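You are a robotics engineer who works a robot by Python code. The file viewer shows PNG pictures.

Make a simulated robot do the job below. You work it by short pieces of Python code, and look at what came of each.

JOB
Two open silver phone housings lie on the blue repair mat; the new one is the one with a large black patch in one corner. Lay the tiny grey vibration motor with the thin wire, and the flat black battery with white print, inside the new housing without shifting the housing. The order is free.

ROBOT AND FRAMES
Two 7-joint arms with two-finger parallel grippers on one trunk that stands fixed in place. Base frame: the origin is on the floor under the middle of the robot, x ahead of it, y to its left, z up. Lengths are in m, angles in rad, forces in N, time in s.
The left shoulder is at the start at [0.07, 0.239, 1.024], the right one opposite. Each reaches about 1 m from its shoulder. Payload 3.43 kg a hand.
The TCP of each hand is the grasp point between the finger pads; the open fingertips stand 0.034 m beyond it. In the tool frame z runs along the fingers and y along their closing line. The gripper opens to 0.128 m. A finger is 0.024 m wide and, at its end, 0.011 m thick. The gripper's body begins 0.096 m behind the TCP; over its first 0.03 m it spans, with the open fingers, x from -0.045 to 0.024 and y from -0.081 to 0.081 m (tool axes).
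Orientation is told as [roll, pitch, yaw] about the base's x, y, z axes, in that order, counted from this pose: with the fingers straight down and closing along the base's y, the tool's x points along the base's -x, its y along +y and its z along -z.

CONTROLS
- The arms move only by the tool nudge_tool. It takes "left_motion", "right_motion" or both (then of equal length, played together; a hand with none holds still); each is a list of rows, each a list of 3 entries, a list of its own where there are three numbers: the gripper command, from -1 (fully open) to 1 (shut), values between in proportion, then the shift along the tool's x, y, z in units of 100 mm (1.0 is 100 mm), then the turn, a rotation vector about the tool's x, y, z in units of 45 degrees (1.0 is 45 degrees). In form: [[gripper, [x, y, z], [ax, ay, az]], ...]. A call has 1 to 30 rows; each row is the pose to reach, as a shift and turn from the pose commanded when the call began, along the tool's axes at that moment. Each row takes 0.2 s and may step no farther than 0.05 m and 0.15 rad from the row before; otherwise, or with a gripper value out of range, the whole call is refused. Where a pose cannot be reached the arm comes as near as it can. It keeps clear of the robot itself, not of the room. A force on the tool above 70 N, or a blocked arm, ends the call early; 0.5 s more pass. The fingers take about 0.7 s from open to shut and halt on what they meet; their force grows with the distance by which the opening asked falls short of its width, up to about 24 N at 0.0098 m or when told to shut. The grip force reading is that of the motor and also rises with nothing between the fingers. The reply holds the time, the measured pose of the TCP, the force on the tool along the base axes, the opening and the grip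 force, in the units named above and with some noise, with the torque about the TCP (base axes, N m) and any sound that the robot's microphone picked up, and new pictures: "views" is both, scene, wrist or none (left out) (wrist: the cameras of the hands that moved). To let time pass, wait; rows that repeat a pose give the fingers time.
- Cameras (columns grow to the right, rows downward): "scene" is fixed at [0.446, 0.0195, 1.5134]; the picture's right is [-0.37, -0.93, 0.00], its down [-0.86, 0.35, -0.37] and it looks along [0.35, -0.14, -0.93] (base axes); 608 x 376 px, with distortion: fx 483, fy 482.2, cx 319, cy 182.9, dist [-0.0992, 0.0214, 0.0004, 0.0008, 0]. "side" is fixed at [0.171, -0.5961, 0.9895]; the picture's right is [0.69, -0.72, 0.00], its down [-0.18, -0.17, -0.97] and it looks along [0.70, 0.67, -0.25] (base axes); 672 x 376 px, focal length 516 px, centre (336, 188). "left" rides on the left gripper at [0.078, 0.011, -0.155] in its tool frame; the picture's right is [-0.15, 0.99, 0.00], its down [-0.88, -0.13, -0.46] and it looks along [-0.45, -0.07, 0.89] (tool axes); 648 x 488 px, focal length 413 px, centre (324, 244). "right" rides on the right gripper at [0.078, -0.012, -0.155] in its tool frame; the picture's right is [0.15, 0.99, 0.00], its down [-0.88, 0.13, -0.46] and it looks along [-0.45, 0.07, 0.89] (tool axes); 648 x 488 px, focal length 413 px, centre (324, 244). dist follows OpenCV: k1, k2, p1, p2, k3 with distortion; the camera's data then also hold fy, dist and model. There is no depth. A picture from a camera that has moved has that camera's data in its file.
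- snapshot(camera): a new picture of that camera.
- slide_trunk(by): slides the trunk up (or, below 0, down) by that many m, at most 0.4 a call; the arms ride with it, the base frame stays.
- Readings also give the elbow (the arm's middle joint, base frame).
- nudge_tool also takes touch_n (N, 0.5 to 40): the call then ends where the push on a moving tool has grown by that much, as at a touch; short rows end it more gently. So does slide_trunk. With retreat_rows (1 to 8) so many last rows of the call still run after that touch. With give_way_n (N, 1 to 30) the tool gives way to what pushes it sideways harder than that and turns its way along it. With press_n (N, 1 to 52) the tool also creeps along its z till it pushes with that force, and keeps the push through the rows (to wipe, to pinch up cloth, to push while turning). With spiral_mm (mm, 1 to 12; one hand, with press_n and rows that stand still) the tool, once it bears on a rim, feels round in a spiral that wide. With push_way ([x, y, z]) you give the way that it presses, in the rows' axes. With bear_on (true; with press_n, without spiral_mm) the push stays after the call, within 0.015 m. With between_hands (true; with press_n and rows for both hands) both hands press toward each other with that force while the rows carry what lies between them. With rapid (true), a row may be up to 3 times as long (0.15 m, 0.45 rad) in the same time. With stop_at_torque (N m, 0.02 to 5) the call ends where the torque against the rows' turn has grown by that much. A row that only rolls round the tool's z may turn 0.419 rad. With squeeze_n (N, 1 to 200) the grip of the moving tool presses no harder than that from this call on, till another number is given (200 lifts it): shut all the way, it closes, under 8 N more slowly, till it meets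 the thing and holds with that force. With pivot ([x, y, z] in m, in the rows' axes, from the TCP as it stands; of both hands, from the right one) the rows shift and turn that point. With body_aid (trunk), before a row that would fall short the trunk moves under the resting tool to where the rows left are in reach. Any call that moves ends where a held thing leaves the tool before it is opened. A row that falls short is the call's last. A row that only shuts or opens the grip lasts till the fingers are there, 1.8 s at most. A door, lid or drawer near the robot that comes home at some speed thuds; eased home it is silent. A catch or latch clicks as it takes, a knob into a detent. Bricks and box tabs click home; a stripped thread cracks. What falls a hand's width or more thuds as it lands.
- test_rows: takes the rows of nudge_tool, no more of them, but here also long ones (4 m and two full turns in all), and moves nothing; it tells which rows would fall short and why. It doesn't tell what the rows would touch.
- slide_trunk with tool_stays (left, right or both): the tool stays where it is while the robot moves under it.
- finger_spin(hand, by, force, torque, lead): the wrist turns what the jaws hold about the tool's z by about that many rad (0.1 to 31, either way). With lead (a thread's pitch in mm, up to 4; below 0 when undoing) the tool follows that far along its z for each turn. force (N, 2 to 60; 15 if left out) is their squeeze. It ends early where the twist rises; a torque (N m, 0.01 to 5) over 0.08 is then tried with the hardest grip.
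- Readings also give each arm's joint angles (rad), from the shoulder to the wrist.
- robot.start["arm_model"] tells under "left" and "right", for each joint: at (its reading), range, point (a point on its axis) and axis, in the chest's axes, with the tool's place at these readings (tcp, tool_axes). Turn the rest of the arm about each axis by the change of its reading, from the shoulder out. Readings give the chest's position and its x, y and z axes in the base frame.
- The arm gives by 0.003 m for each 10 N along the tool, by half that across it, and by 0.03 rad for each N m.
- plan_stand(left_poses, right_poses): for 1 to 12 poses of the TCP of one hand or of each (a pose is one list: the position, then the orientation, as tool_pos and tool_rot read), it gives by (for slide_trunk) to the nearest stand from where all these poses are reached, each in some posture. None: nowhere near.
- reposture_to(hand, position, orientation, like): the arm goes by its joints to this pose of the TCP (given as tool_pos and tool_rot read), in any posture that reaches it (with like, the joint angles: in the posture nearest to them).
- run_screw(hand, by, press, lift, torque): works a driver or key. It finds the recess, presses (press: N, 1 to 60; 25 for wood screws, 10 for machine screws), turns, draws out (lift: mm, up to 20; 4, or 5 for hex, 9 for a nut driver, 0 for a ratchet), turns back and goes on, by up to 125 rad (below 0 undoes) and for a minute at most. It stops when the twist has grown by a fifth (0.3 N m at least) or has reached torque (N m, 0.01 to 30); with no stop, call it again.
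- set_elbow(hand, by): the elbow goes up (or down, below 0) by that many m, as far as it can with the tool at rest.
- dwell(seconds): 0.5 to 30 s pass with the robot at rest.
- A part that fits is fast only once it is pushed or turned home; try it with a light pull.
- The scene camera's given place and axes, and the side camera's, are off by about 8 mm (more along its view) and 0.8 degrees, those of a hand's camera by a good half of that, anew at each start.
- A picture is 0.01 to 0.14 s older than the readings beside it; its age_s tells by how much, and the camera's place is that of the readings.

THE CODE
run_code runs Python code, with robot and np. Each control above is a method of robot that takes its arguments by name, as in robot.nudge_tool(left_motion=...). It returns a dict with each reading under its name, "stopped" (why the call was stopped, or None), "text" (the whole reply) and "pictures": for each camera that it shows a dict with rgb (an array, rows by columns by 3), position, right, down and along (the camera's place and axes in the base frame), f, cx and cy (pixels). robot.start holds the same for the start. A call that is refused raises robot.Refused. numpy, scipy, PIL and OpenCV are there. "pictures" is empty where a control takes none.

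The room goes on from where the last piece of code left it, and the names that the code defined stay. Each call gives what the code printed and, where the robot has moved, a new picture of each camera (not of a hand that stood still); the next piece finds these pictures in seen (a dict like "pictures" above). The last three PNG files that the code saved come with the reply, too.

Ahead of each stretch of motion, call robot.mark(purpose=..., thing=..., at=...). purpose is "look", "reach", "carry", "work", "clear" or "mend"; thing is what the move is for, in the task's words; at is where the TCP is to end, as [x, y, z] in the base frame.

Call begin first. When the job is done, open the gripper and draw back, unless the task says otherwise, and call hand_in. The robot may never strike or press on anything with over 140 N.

Request:
begin()

```text
The code runs in /workdir/runs/start0.
t: 0.0
left_tool_pos: [0.6908, 0.2089, 0.8828]
left_tool_rot: [-0.001, 0.002, -0.001]
left_force: [0.6, -0.2, 0.3]
left_wrist_torque: [-0.01, 0.0, 0.01]
left_grip_width: 0.1281
left_finger_force: 0.0
left_joint angles: [1.422, 0.494, -1.025, 1.424, 1.351, -2.014, 0.843]
left_elbow: [0.4572, 0.4187, 0.9867]
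right_tool_pos: [0.6334, -0.3465, 0.9403]
right_tool_rot: [0.001, 0.002, -0.002]
right_force: [0.2, 0.6, -0.2]
right_wrist_torque: [0.01, -0.02, 0.0]
right_grip_width: 0.1281
right_finger_force: 0.0
right_joint angles: [1.611, 0.827, -1.203, 1.573, -1.543, 1.967, -2.386]
right_elbow: [0.3816, -0.5343, 1.0523]
trunk travel left (down, up): [-0.504, 0.436]
chest position: [0.0049, -0.0019, 1.024]
chest axes: [[1.0, -0.0002, -0.0047], [0.0002, 1.0, 0.0006], [0.0047, -0.0006, 1.0]]
at 0 s; pictures: scene, right, left, side
```

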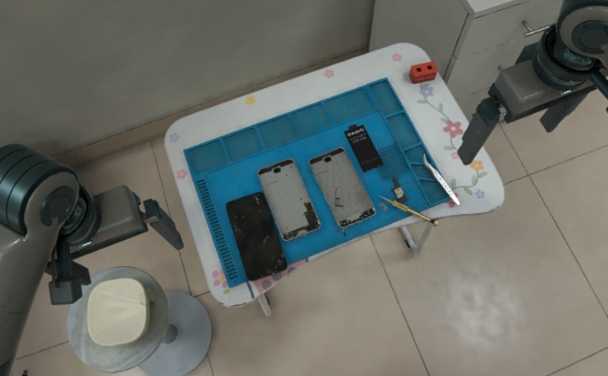

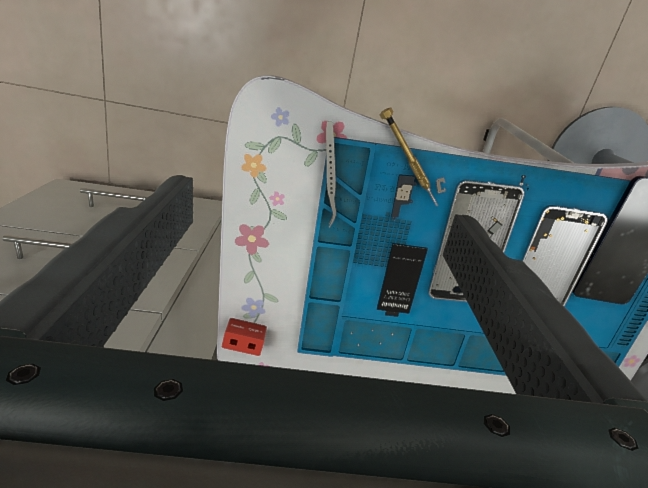

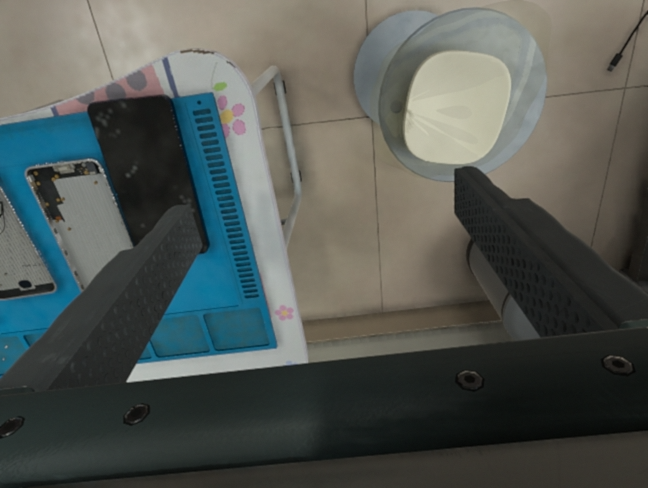

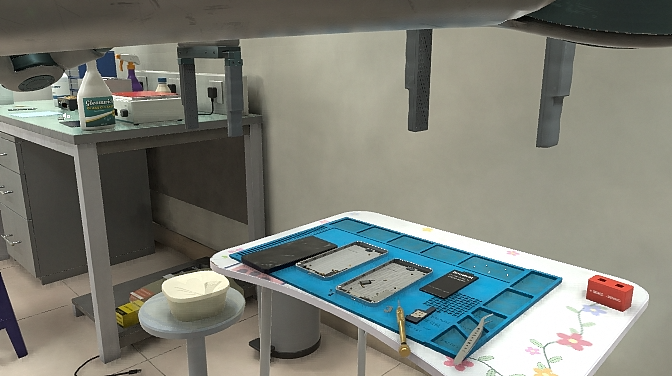

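```python
from PIL import Image
import cv2
S=robot.start
print(S.keys())
for k,p in S['pictures'].items():
    print(k,{a:(b if a!='rgb' else b.shape) for a,b in p.items()})
def crop(p,box,s,name):
    im=Image.fromarray(p['rgb'] if isinstance(p,dict) else p).crop(box)
    im=im.resize((int(im.width*s),int(im.height*s)),Image.BICUBIC); im.save(name)
P=S['pictures']
crop(P['scene'],(220,100,480,290),5,'a.png')
crop(P['right'],(310,100,640,340),4,'b.png')
crop(P['side'],(260,220,560,376),4.5,'c.png')
print(S['arm_model'])
```

```text
dict_keys(['stopped', 'text', 't', 'left_tool_pos', 'left_tool_rot', 'left_force', 'left_wrist_torque', 'left_grip_width', 'left_finger_force', 'left_joint angles', 'left_elbow', 'right_tool_pos', 'right_tool_rot', 'right_force', 'right_wrist_torque', 'right_grip_width', 'right_finger_force', 'right_joint angles', 'right_elbow', 'trunk travel left (down, up)', 'chest position', 'chest axes', 'pictures', 'arm_model'])
scene {'position': array([0.446 , 0.0195, 1.5134]), 'right': array([-0.3725, -0.928 ,  0.    ]), 'down': array([-0.8607,  0.3455, -0.3739]), 'along': array([ 0.347 , -0.1393, -0.9275]), 'f': 483.0, 'cx': 319.0, 'cy': 182.9, 'fy': 482.2, 'dist': array([-0.0992,  0.0214,  0.0004,  0.0008,  0.    ]), 'model': 'radial', 'age_s': 0.027, 'rgb': (376, 608, 3)}
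right {'position': array([ 0.5568, -0.3579,  1.095 ]), 'right': array([-0.1448,  0.9894, -0.001 ]), 'down': array([0.8808, 0.1294, 0.4553]), 'along': array([ 0.4507,  0.0651, -0.8903]), 'f': 413.3, 'cx': 324.0, 'cy': 244.0, 'age_s': 0.028, 'rgb': (488, 648, 3)}
left {'position': array([0.6127, 0.2197, 1.0391]), 'right': array([1.476e-01, 9.890e-01, 5.000e-04]), 'down': array([ 0.8814, -0.1317,  0.4536]), 'along': array([ 0.4488, -0.0666, -0.8912]), 'f': 413.3, 'cx': 324.0, 'cy': 244.0, 'age_s': 0.025, 'rgb': (488, 648, 3)}
side {'position': array([ 0.171 , -0.5961,  0.9895]), 'right': array([ 0.6905, -0.7233,  0.    ]), 'down': array([-0.1802, -0.172 , -0.9685]), 'along': array([ 0.7005,  0.6688, -0.2491]), 'f': 516.5, 'cx': 336.0, 'cy': 188.0, 'age_s': 0.041, 'rgb': (376, 672, 3)}
{'left': {'at': [1.42314, 0.49428, -1.02381, 1.42419, 1.35036, -2.01411, 0.84264], 'range': [[-1.15192, 2.96706], [-0.40143, 2.56563], [-2.56563, 2.56563], [0.03491, 2.51327], [-2.86234, 2.86234], [-2.00713, 2.00713], [-3.00197, 3.00197]], 'point': [[0.0652, 0.1639, 0.0006], [0.0652, 0.24, 0.0005], [0.1772, 0.301, -0.0156], [0.454, 0.4187, -0.0384], [0.5442, 0.3649, 0.0022], [0.6809, 0.2106, 0.1016], [0.6814, 0.2106, 0.0466]], 'axis': [[0.0, -1.0, 0.0006], [0.1424, 0.0006, 0.9898], [-0.8714, -0.4743, 0.1256], [0.1226, -0.4584, -0.8803], [-0.5973, 0.6743, -0.4343], [-0.7466, -0.6652, -0.006], [-0.0084, 0.0004, 1.0]], 'slides': [False, False, False, False, False, False, False], 'tcp': [0.6829, 0.2105, -0.1344], 'tool_axes': [[-1.0, 0.0003, -0.0084], [0.0003, 1.0, -0.0004], [0.0084, -0.0004, -1.0]]}, 'right': {'at': [1.61181, 0.82816, -1.20288, 1.57324, -1.54252, 1.96629, -2.38499], 'range': [[-1.15192, 2.96706], [-0.40143, 2.56563], [-2.56563, 2.56563], [0.03491, 2.51327], [-2.86234, 2.86234], [-2.00713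, 2.00713], [-3.00197, 3.00197]], 'point': [[0.0652, -0.1627, 0.0008], [0.0652, -0.2388, 0.0008], [0.152, -0.3335, 0.0048], [0.3764, -0.5338, 0.027], [0.4706, -0.4897, 0.0701], [0.6236, -0.3448, 0.1594], [0.624, -0.3448, 0.1044]], 'axis': [[0.0, -1.0, 0.0006], [0.0457, -0.0006, -0.999], [0.6755, -0.7367, 0.0313], [-0.3073, -0.2427, 0.9201], [0.6686, 0.633, 0.3903], [-0.6856, 0.728, -0.0062], [0.0083, -0.0008, -1.0]], 'slides': [False, False, False, False, False, False, False], 'tcp': [0.6255, -0.345, -0.0766], 'tool_axes': [[-1.0, 0.0011, -0.0083], [0.0011, 1.0, -0.0008], [0.0083, -0.0008, -1.0]]}}
at 0 s; pictures: a.png, b.png, c.png
```

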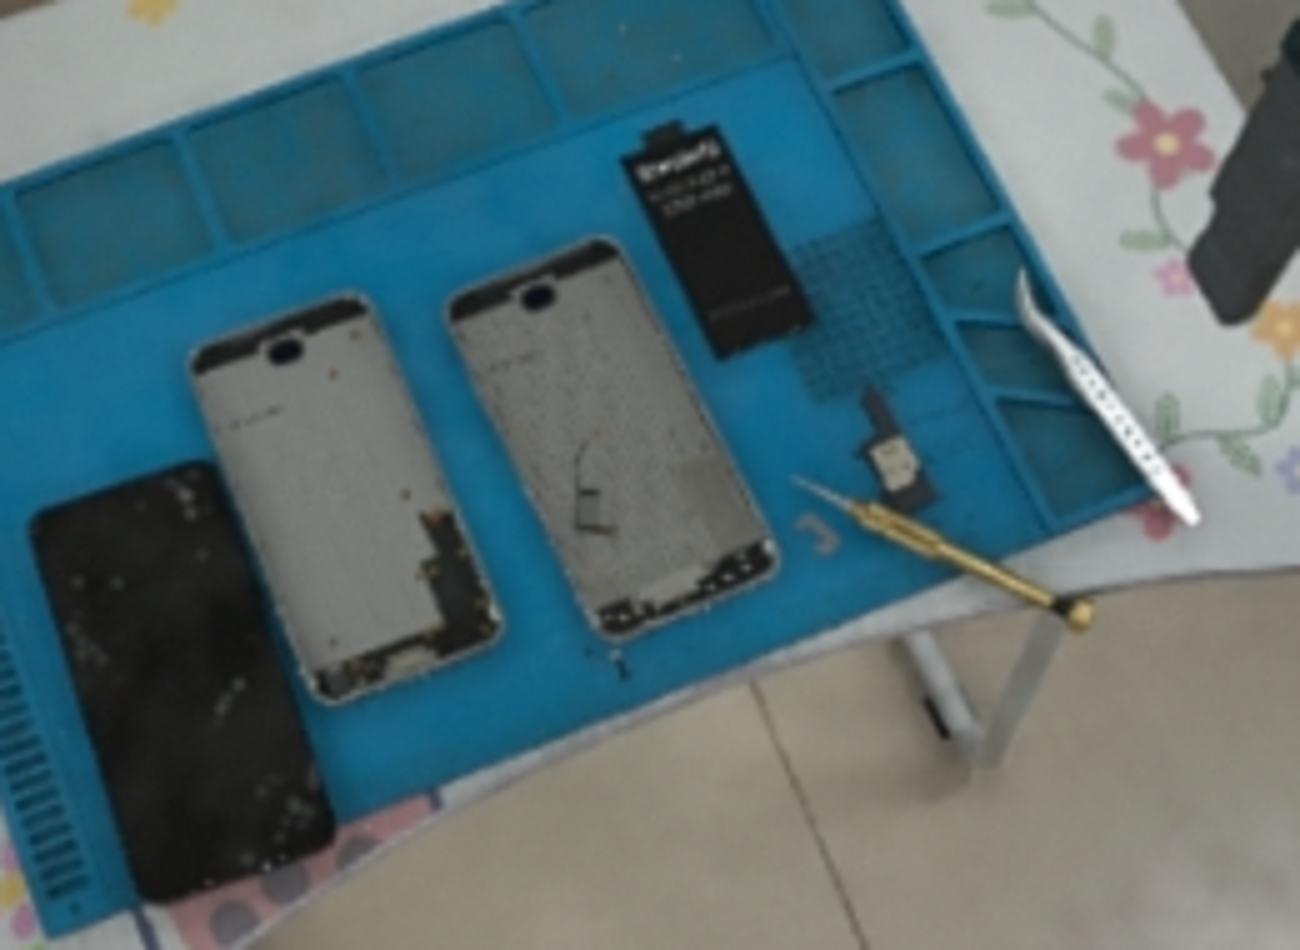

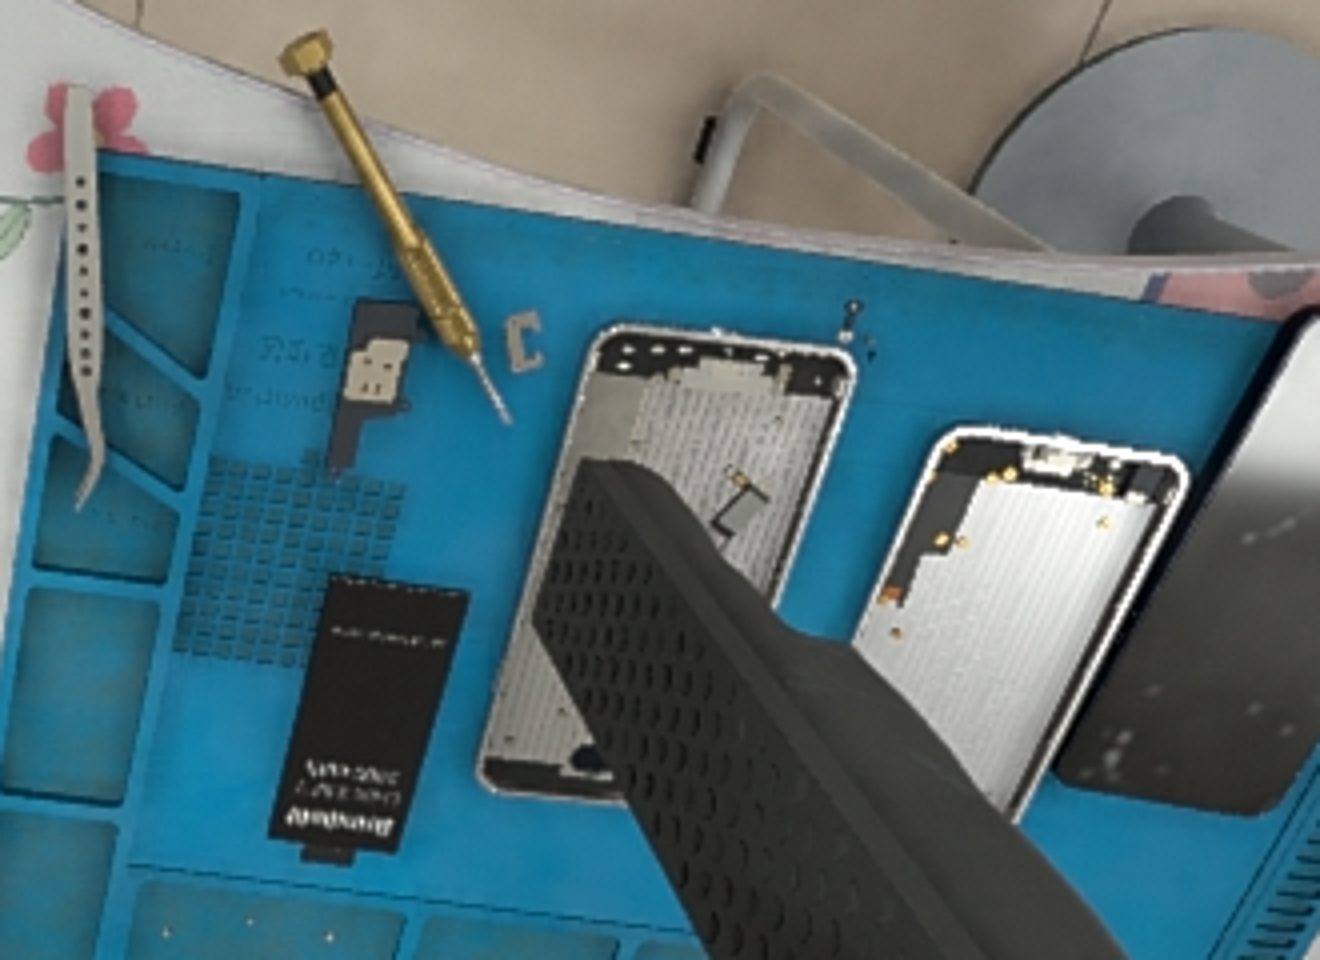

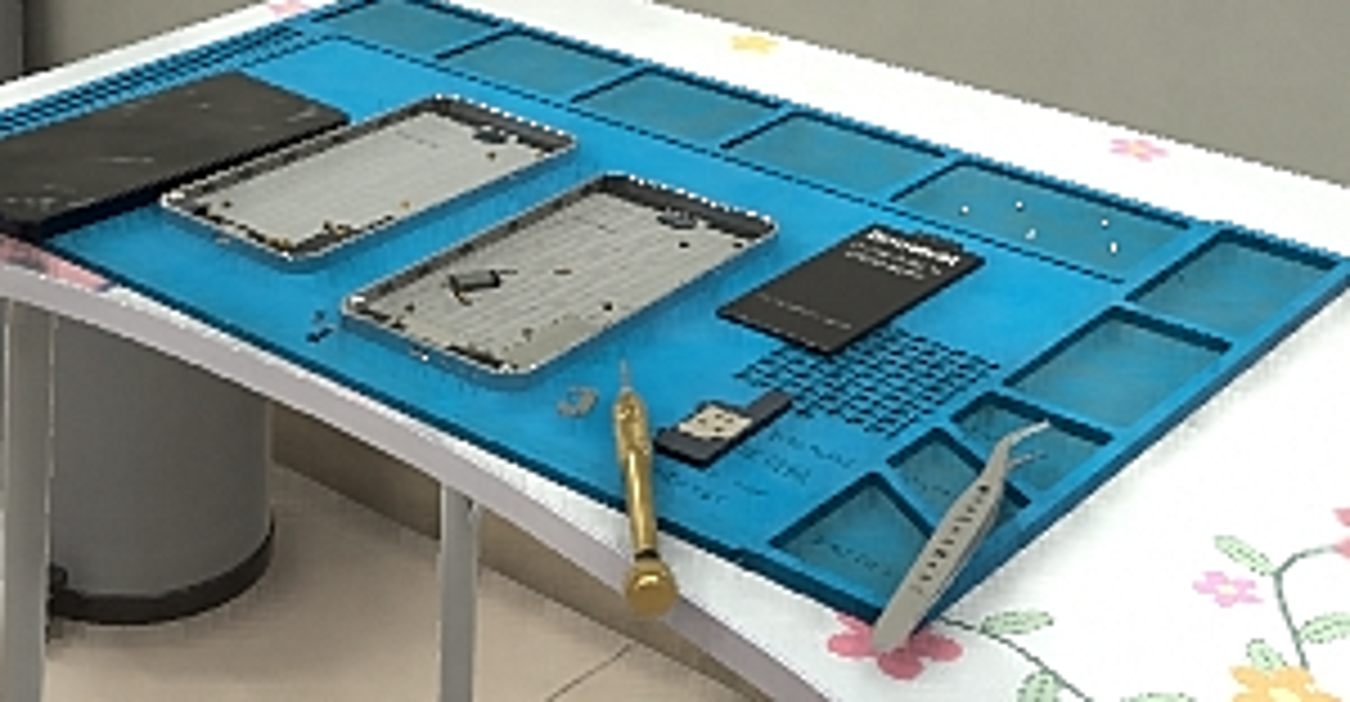

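```python
def avg(cam,n=8):
    ims=[]
    for i in range(n):
        r=robot.snapshot(camera=cam); p=r['pictures'][cam]; ims.append(p['rgb'].astype(float))
    p=dict(p); p['rgb']=np.clip(np.mean(ims,0),0,255).astype(np.uint8); p['reading']={k:v for k,v in r.items() if k!='pictures'}
    return p
A={c:avg(c) for c in ['scene','side','left','right']}
print(A['right']['reading'])
from PIL import ImageDraw
def gcrop(p,box,s,name,step=10,pts=None,gam=1.0):
    rgb=p['rgb']
    if gam!=1: rgb=(255*(rgb/255.)**gam).astype(np.uint8)
    im=Image.fromarray(rgb).crop(box)
    im=im.resize((int(im.width*s),int(im.height*s)),Image.LANCZOS)
    d=ImageDraw.Draw(im)
    for x in range((box[0]//step+1)*step,box[2],step):
        X=(x-box[0]+.5)*s; d.line([X,0,X,8],fill='yellow'); d.text((X-8,10),str(x),fill='yellow')
    for y in range((box[1]//step+1)*step,box[3],step):
        Y=(y-box[1]+.5)*s; d.line([0,Y,8,Y],fill='yellow'); d.text((10,Y-5),str(y),fill='yellow')
    if pts is not None:
        for q in pts:
            X=(q[0]-box[0]+.5)*s;Y=(q[1]-box[1]+.5)*s
            d.ellipse([X-2,Y-2,X+2,Y+2],outline='red')
    im.save(name)
gcrop(A['scene'],(170,60,470,310),4,'a.png')
gcrop(A['right'],(290,100,648,380),4,'b.png')
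gcrop(A['side'],(210,200,580,376),4,'c.png')
```

```text
{'stopped': None, 'text': 'taken', 'taken': ''}
at 0 s; pictures: a.png, b.png, c.png
```

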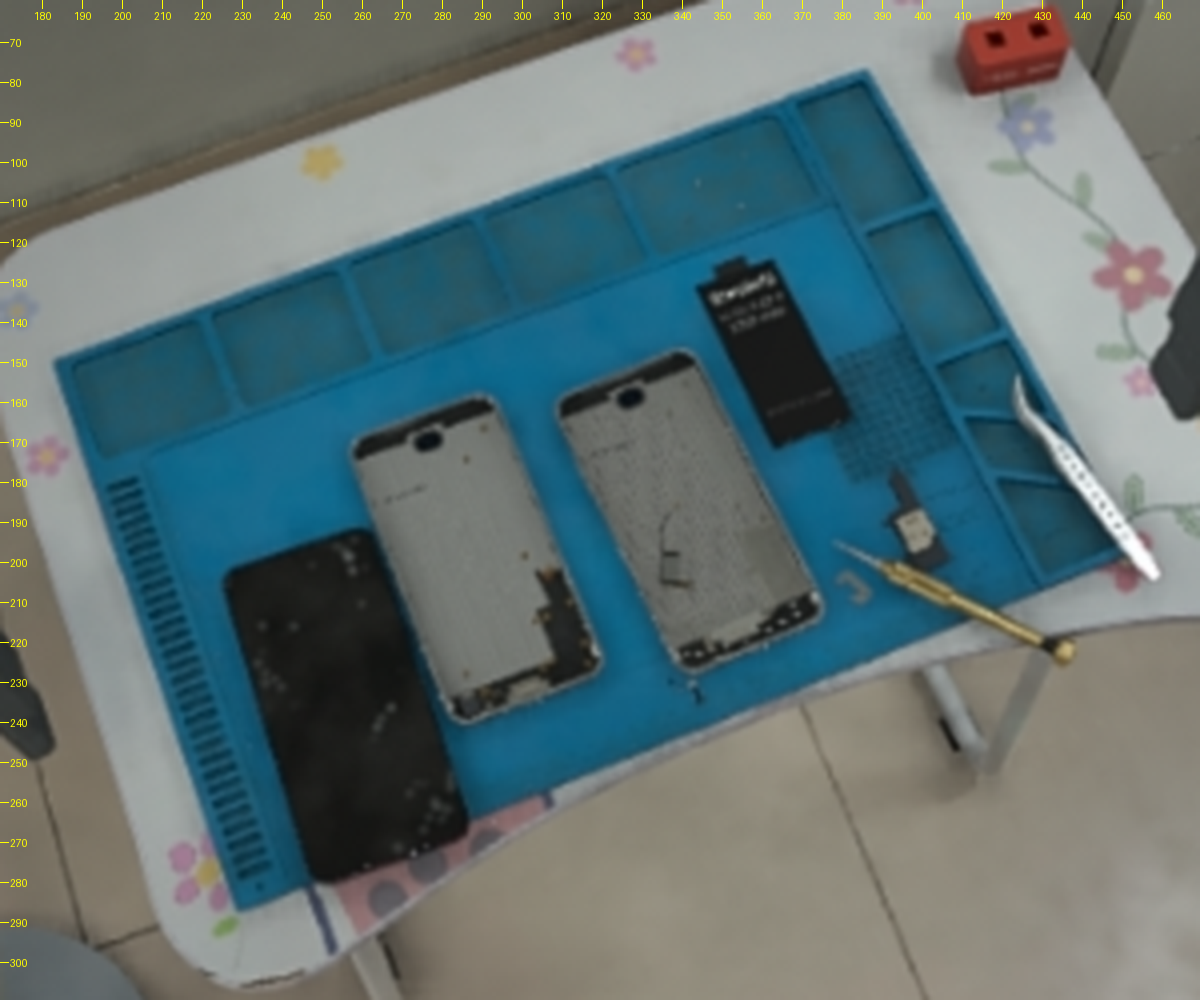

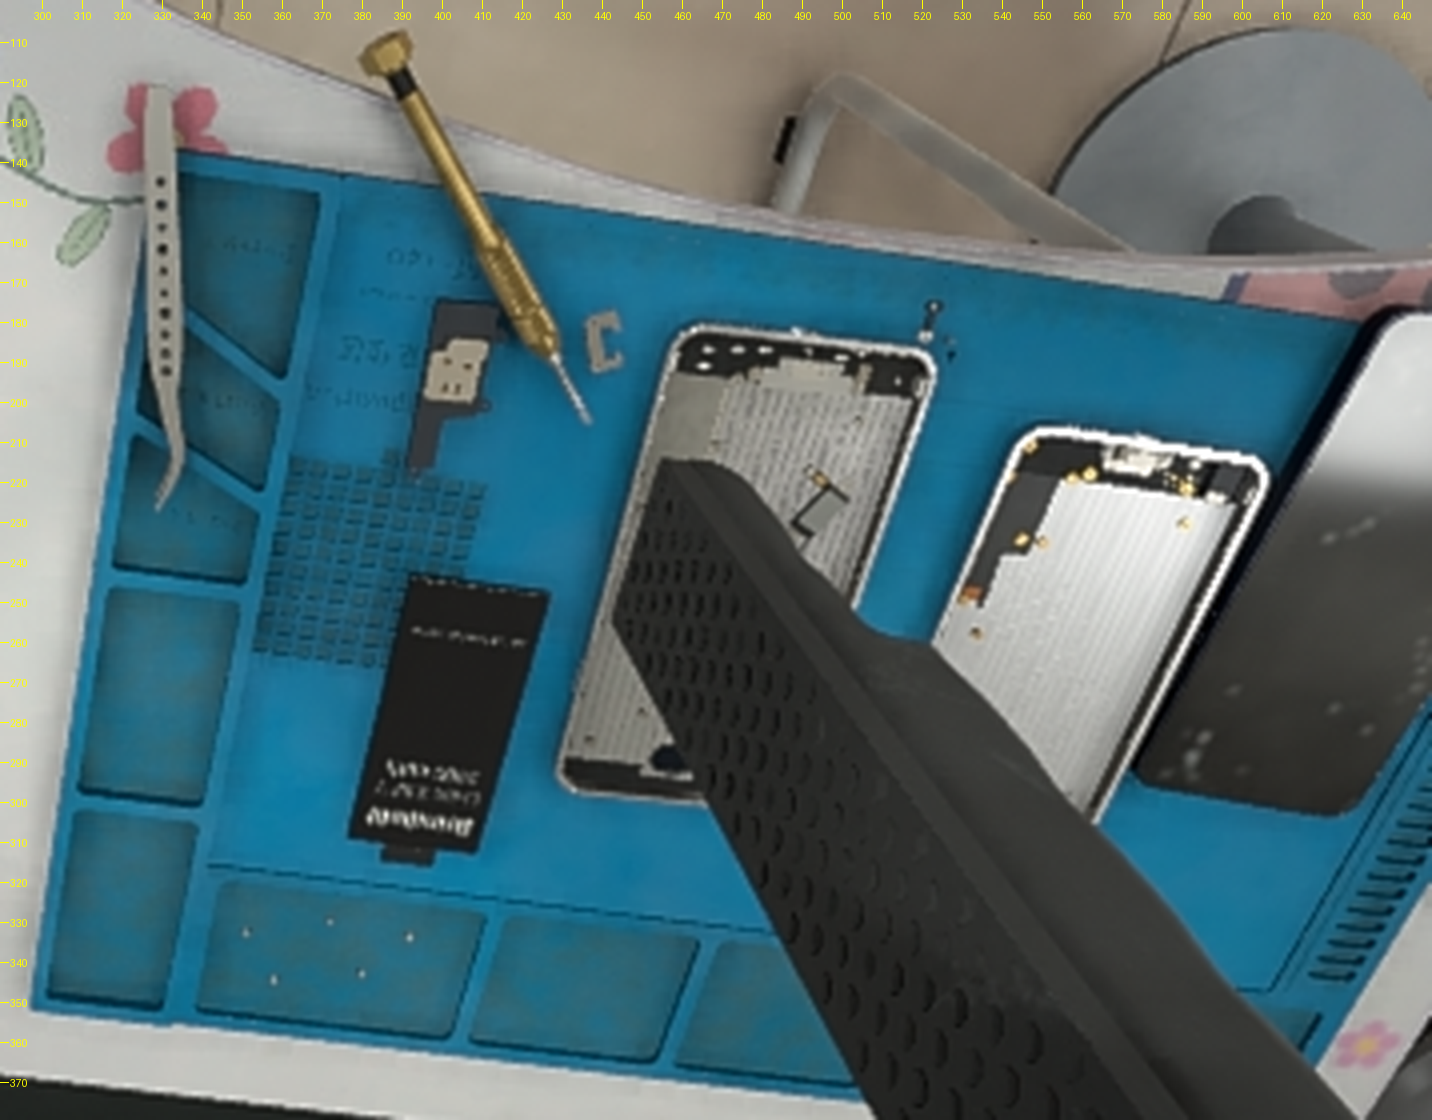

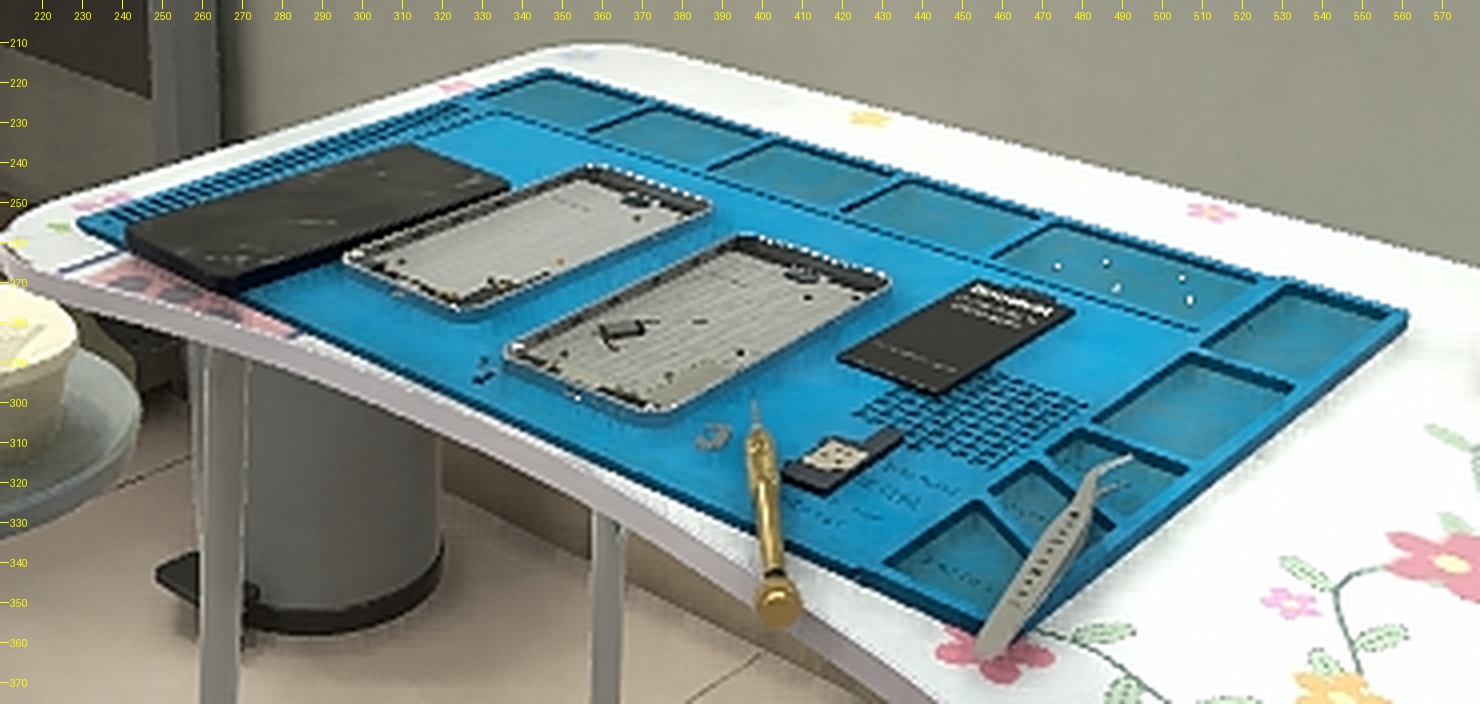

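```python
gcrop(A['left'],(0,60,320,380),4,'a.png')
gcrop(A['right'],(200,60,400,380),4,'b.png')
gcrop(A['side'],(480,240,672,376),6,'c.png')
```

```text
at 0 s; pictures: a.png, b.png, c.png
```

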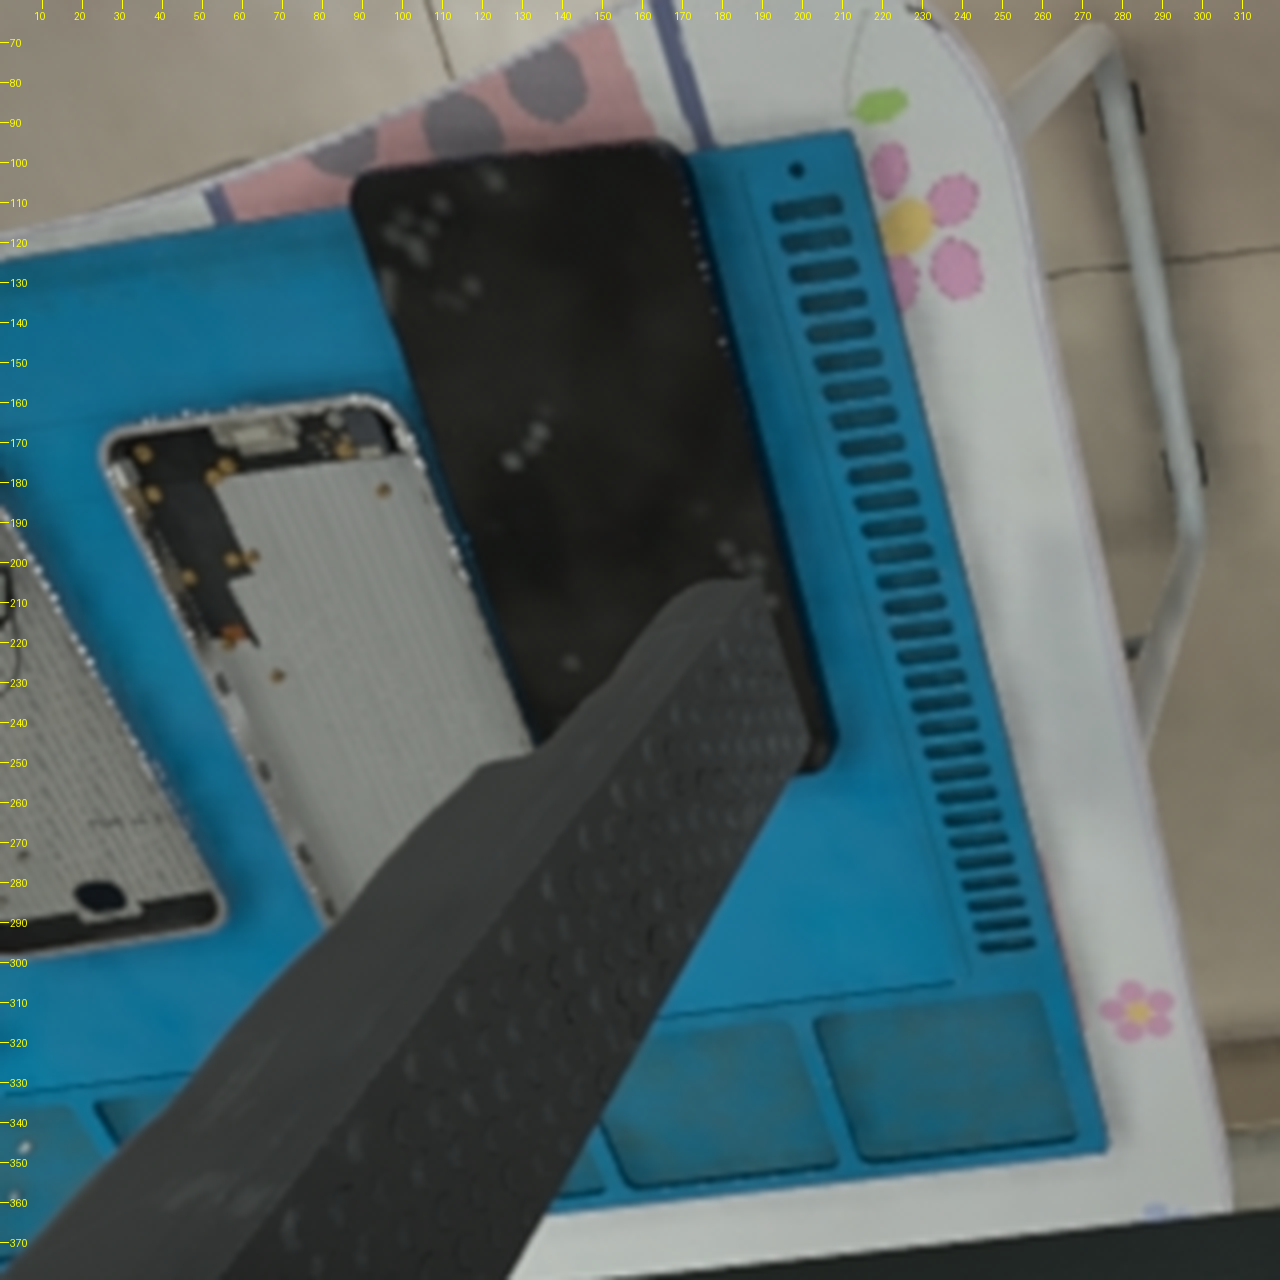

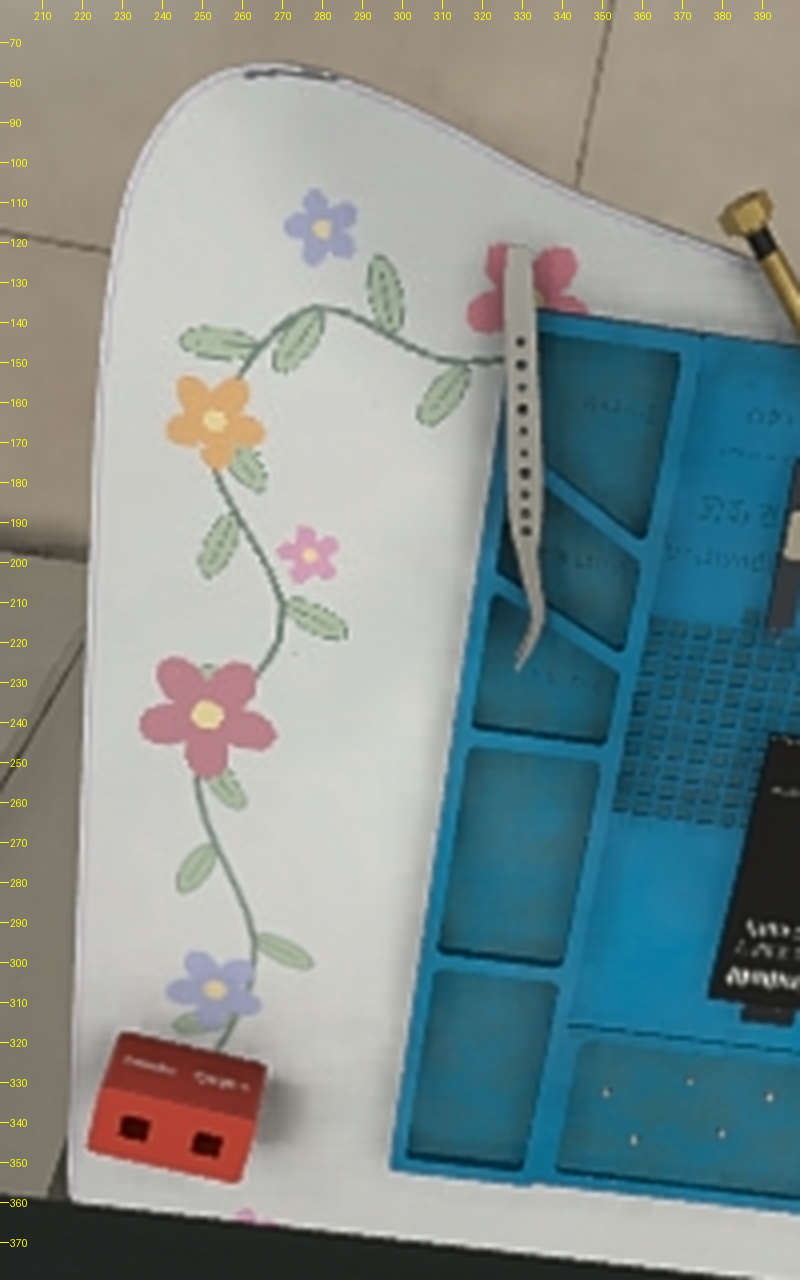

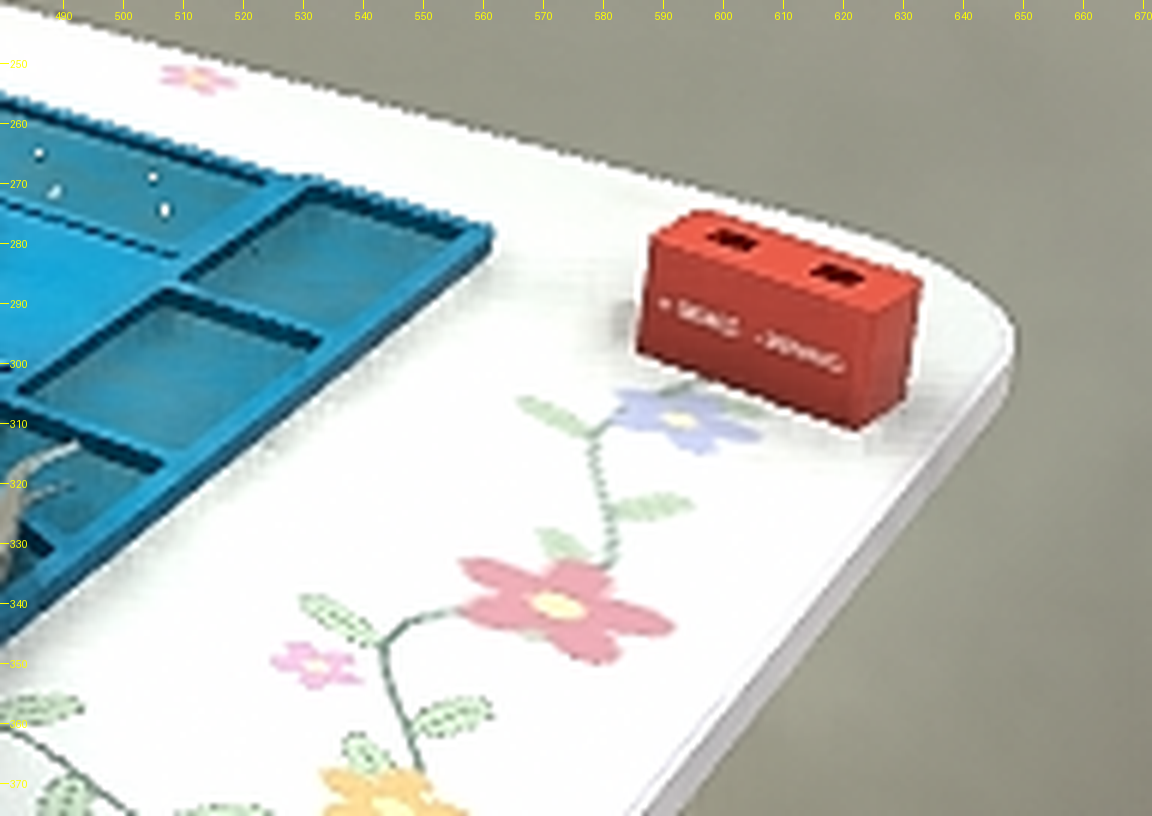

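```python
from scipy.spatial.transform import Rotation as Rot
from scipy.optimize import least_squares
R0=np.diag([-1.,1,-1])
def toolR(rpy): return Rot.from_euler('xyz',rpy).as_matrix()@R0
def camR(p):
    M=np.array([p['right'],p['down'],p['along']]).T
    u,_,vt=np.linalg.svd(M); return u@vt
def campose(p,d):
    R=camR(p); return np.array(p['position'])+R@d[:3], R@Rot.from_rotvec(d[3:6]).as_matrix()
def proj(p,X,d=np.zeros(6)):
    c,R=campose(p,d); q=(np.atleast_2d(X)-c)@R; x=q[:,0]/q[:,2]; y=q[:,1]/q[:,2]
    if 'dist' in p:
        k1,k2,p1,p2,k3=p['dist']; r2=x*x+y*y; g=1+k1*r2+k2*r2**2+k3*r2**3
        x,y=x*g+2*p1*x*y+p2*(r2+2*x*x), y*g+p1*(r2+2*y*y)+2*p2*x*y
    return np.c_[p['f']*x+p['cx'],p.get('fy',p['f'])*y+p['cy']]
def ray(p,uv,d=np.zeros(6)):
    c,R=campose(p,d)
    K=np.array([[p['f'],0,p['cx']],[0,p.get('fy',p['f']),p['cy']],[0,0,1]])
    q=cv2.undistortPoints(np.array([[uv]],float),K,np.array(p.get('dist',np.zeros(5)),float))[0,0]
    v=R@np.r_[q,1]; return c,v/np.linalg.norm(v)
def onz(p,uv,z,d=np.zeros(6)):
    c,v=ray(p,uv,d); return c+v*(z-c[2])/v[2]
V={k:(A[k],k) for k in A}
OBS=[]
def add(view,org,s,dd):
    for n,(X,Y) in dd.items(): OBS.append((view,n,np.array([org[0]+X/s,org[1]+Y/s])))
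add('scene',(170,60),4,dict(Tred=(1133,274),Tblue=(1027,126),Tpinks=(1141,382),Tpinkb=(636,53),Tyel=(322,162),Tpinkl=(46,456),Tleaf=(226,926),hole=(259,887),mFR=(868,69),mFL=(54,360),mNL=(238,912),bFL=(696,287),bFR=(773,260),bNR=(852,419),bNL=(777,448),boss1=(525,555),boss2=(466,674),boss3=(466,459),ocam=(630,397),rh1=(995,39),rh2=(1039,30),sd=(835,542),s5=(698,182),s3=(741,206)))
add('right',(290,100),4,dict(bNR=(410,574),bNL=(550,592),bFL=(477,853),bFR=(347,837),boss1=(976,633),boss2=(1184,523),Tpinkl=(1367,1045),mFR=(31,1008),sd=(590,422),s1=(246,932),s2=(274,980),s3=(330,922),s4=(362,973),s5=(409,937)))
add('right',(200,60),4,dict(Tred=(207,714),Tblue=(214,989),Tpinks=(310,555),rh2=(135,1128),rh1=(207,1144)))
add('side',(210,200),4,dict(bNL=(837,357),bNR=(938,389),bFR=(1076,310),bFL=(978,281),Tpinkb=(1211,212),Tyel=(869,119),Tpinkl=(455,86),Tleaf=(60,228),boss1=(560,262),boss3=(637,218),boss2=(401,262),s5=(1058,266),s4=(1106,262),s2=(1182,277),s3=(1116,287),s1=(1190,299),sd=(755,399),mFR=(1410,313),mFL=(547,68),mNL=(76,219)))
add('side',(480,240),6,dict(Tred=(558,605),Tblue=(679,419),Tpinks=(317,665),rh1=(733,239),rh2=(838,274)))
add('left',(0,60),4,dict(Tpinkl=(1137,1012),Tleaf=(880,105),hole=(796,170),boss1=(278,676),boss2=(384,490),ocam=(100,896),mNL=(851,130),mFL=(1107,1150)))
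OBS=[o for o in OBS if not(o[0]=='scene' and o[1] in('s5','s3'))]
CAMS=['scene','side','left','right']
def tri(obs,D):
    M=np.zeros((3,3));b=np.zeros(3)
    for v,n,uv in obs:
        c,r=ray(V[v][0],uv,D[V[v][1]]); Q=np.eye(3)-np.outer(r,r); M+=Q;b+=Q@c
    return np.linalg.solve(M,b)
D={c:np.zeros(6) for c in CAMS}
def BA(show=True):
    global D,PT
    names=sorted({o[1] for o in OBS if sum(q[1]==o[1] for q in OBS)>1})
    ob=[o for o in OBS if o[1] in names]
    x0=np.r_[np.concatenate([D[c] for c in CAMS]),np.concatenate([tri([o for o in ob if o[1]==n],D) for n in names])]
    def unpack(x): return {c:x[6*i:6*i+6] for i,c in enumerate(CAMS)},{n:x[24+3*i:27+3*i] for i,n in enumerate(names)}
    def f(x):
        Dd,Pp=unpack(x); r=[]
        for v,n,uv in ob: r+=list((proj(V[v][0],Pp[n],Dd[V[v][1]])[0]-uv)/0.5)
        for c in CAMS:
            k=1 if c in('scene','side') else .55
            r+=list(Dd[c]/(k*np.array([.004,.004,.007,.008,.008,.008])))
        zs=np.array([Pp[n][2] for n in names if n[0]=='T']); r+=list((zs-zs.mean())/.0003)
        return np.array(r)
    s=least_squares(f,x0,loss='soft_l1',f_scale=2,x_scale=.001); D,PT=unpack(s.x)
    if show:
        for c in CAMS: print(c,D[c].round(4))
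        for n in names: print(n,PT[n].round(4),[(v,(proj(V[v][0],PT[n],D[V[v][1]])[0]-uv).round(1).tolist()) for v,m,uv in ob if m==n])
BA()
```

```text
scene [ 0.0007 -0.0016 -0.0023  0.004  -0.0009  0.0082]
side [ 0.0014  0.0023  0.0043 -0.0043 -0.0019 -0.001 ]
left [ 0.0002  0.0015  0.0001 -0.0031  0.0019 -0.0046]
right [ 0.0008 -0.002  -0.002   0.0089 -0.0014 -0.0001]
Tblue [ 0.8833 -0.4045  0.6453] [('scene', [0.1, 0.1]), ('right', [0.1, 0.0]), ('side', [0.1, -0.0])]
Tleaf [0.6437 0.1211 0.6452] [('scene', [0.1, 0.2]), ('side', [-0.1, -0.4]), ('left', [-0.0, 0.1])]
Tpinkb [ 1.005  -0.2301  0.6452] [('scene', [0.1, -0.0]), ('side', [-0.1, -0.1])]
Tpinkl [0.8975 0.1321 0.6454] [('scene', [-0.1, 0.1]), ('right', [-0.1, -0.1]), ('side', [0.5, 0.2]), ('left', [0.2, -0.2])]
Tpinks [ 0.7271 -0.3877  0.6453] [('scene', [-0.2, 0.1]), ('right', [-0.0, -0.0]), ('side', [0.1, 0.1])]
Tred [ 0.7827 -0.4137  0.6453] [('scene', [-0.0, 0.2]), ('right', [-0.0, 0.1]), ('side', [0.0, 0.0])]
Tyel [ 1.0049 -0.0508  0.6452] [('scene', [0.1, -0.0]), ('side', [-0.1, -0.2])]
bFL [ 0.8592 -0.201   0.6499] [('scene', [-0.3, -0.0]), ('right', [-0.3, -0.2]), ('side', [-0.1, -0.2])]
bFR [ 0.8588 -0.2444  0.6506] [('scene', [0.1, -0.4]), ('right', [0.0, -0.1]), ('side', [-0.2, 0.1])]
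bNL [ 0.7615 -0.2019  0.6509] [('scene', [-0.2, 0.2]), ('right', [-0.0, -0.1]), ('side', [0.2, -0.1])]
bNR [ 0.7615 -0.2444  0.6519] [('scene', [0.8, -0.3]), ('right', [0.6, 0.2]), ('side', [0.1, 0.4])]
boss1 [ 0.7569 -0.0685  0.6498] [('scene', [0.1, 0.0]), ('right', [0.1, 0.0]), ('side', [0.1, 0.1]), ('left', [0.0, 0.0])]
boss2 [ 0.7125 -0.0213  0.6497] [('scene', [0.1, -0.1]), ('right', [0.1, 0.0]), ('side', [0.2, -0.0]), ('left', [0.1, -0.1])]
boss3 [ 0.8148 -0.0602  0.6499] [('scene', [0.0, -0.1]), ('side', [-0.1, 0.0])]
hole [0.6537 0.1009 0.6525] [('scene', [-0.0, -0.1]), ('left', [0.0, -0.1])]
mFL [0.9458 0.1134 0.6479] [('scene', [-0.1, 0.0]), ('side', [-0.2, 0.3]), ('left', [-0.1, 0.2])]
mFR [ 0.945  -0.3386  0.6511] [('scene', [-0.2, -0.0]), ('right', [-0.2, -0.1]), ('side', [-0.1, -0.1])]
mNL [0.6475 0.1143 0.6491] [('scene', [-0.3, -0.1]), ('side', [-0.1, 0.2]), ('left', [-0.1, 0.0])]
ocam [ 0.8147 -0.1471  0.6488] [('scene', [0.1, 0.2]), ('left', [0.0, 0.1])]
rh1 [ 0.9231 -0.3997  0.6749] [('scene', [0.1, -0.0]), ('right', [-0.0, 0.1]), ('side', [-0.1, 0.1])]
rh2 [ 0.9196 -0.4234  0.6751] [('scene', [-0.2, 0.0]), ('right', [-0.2, -0.0]), ('side', [-0.1, -0.0])]
s1 [ 0.9034 -0.2698  0.6488] [('right', [0.1, -0.0]), ('side', [0.1, -0.0])]
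s2 [ 0.9233 -0.2566  0.6478] [('right', [-0.0, 0.0]), ('side', [-0.0, 0.0])]
s3 [ 0.8958 -0.2423  0.6479] [('right', [0.1, -0.0]), ('side', [0.1, -0.0])]
s4 [ 0.9157 -0.2272  0.648 ] [('right', [0.0, -0.0]), ('side', [0.0, -0.0])]
s5 [ 0.8984 -0.2147  0.6479] [('right', [-0.1, 0.0]), ('side', [-0.1, 0.0])]
sd [ 0.7048 -0.2064  0.6562] [('scene', [-0.0, 0.0]), ('right', [-0.1, 0.0]), ('side', [-0.1, -0.0])]
at 0 s; pictures: none, as the robot has not moved
```

```python
def ortho(p,d,z,xr,yr,res=.0002,grid=.01,gam=1):
    xs=np.arange(xr[1],xr[0],-res); ys=np.arange(yr[1],yr[0],-res)
    X,Y=np.meshgrid(xs,ys,indexing='ij')
    uv=proj(p,np.c_[X.ravel(),Y.ravel(),np.full(X.size,z)],d).reshape(X.shape+(2,)).astype(np.float32)-.5
    o=cv2.remap(p['rgb'],uv[...,0],uv[...,1],cv2.INTER_CUBIC)
    if gam!=1: o=(255*(o/255.)**gam).astype(np.uint8)
    im=Image.fromarray(o); dr=ImageDraw.Draw(im)
    gx=np.arange(np.ceil(xr[0]/grid)*grid,xr[1],grid); gy=np.arange(np.ceil(yr[0]/grid)*grid,yr[1],grid)
    for x in gx:
        r=(xr[1]-x)/res; dr.text((2,r-5),'%.3f'%x,fill='yellow')
        for y in gy:
            c=(yr[1]-y)/res; dr.ellipse([c-1,r-1,c+1,r+1],fill='red')
    for y in gy: dr.text(((yr[1]-y)/res-15,2),'%.3f'%y,fill='yellow')
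    return im
ortho(A['scene'],D['scene'],.651,(.66,.89),(-.27,.03)).save('a.png')
ortho(A['right'],D['right'],.651,(.66,.89),(-.27,.03)).save('b.png')
gcrop(A['side'],(285,230,485,320),7,'c.png')
```

```text
at 0 s; pictures: a.png, b.png, c.png
```

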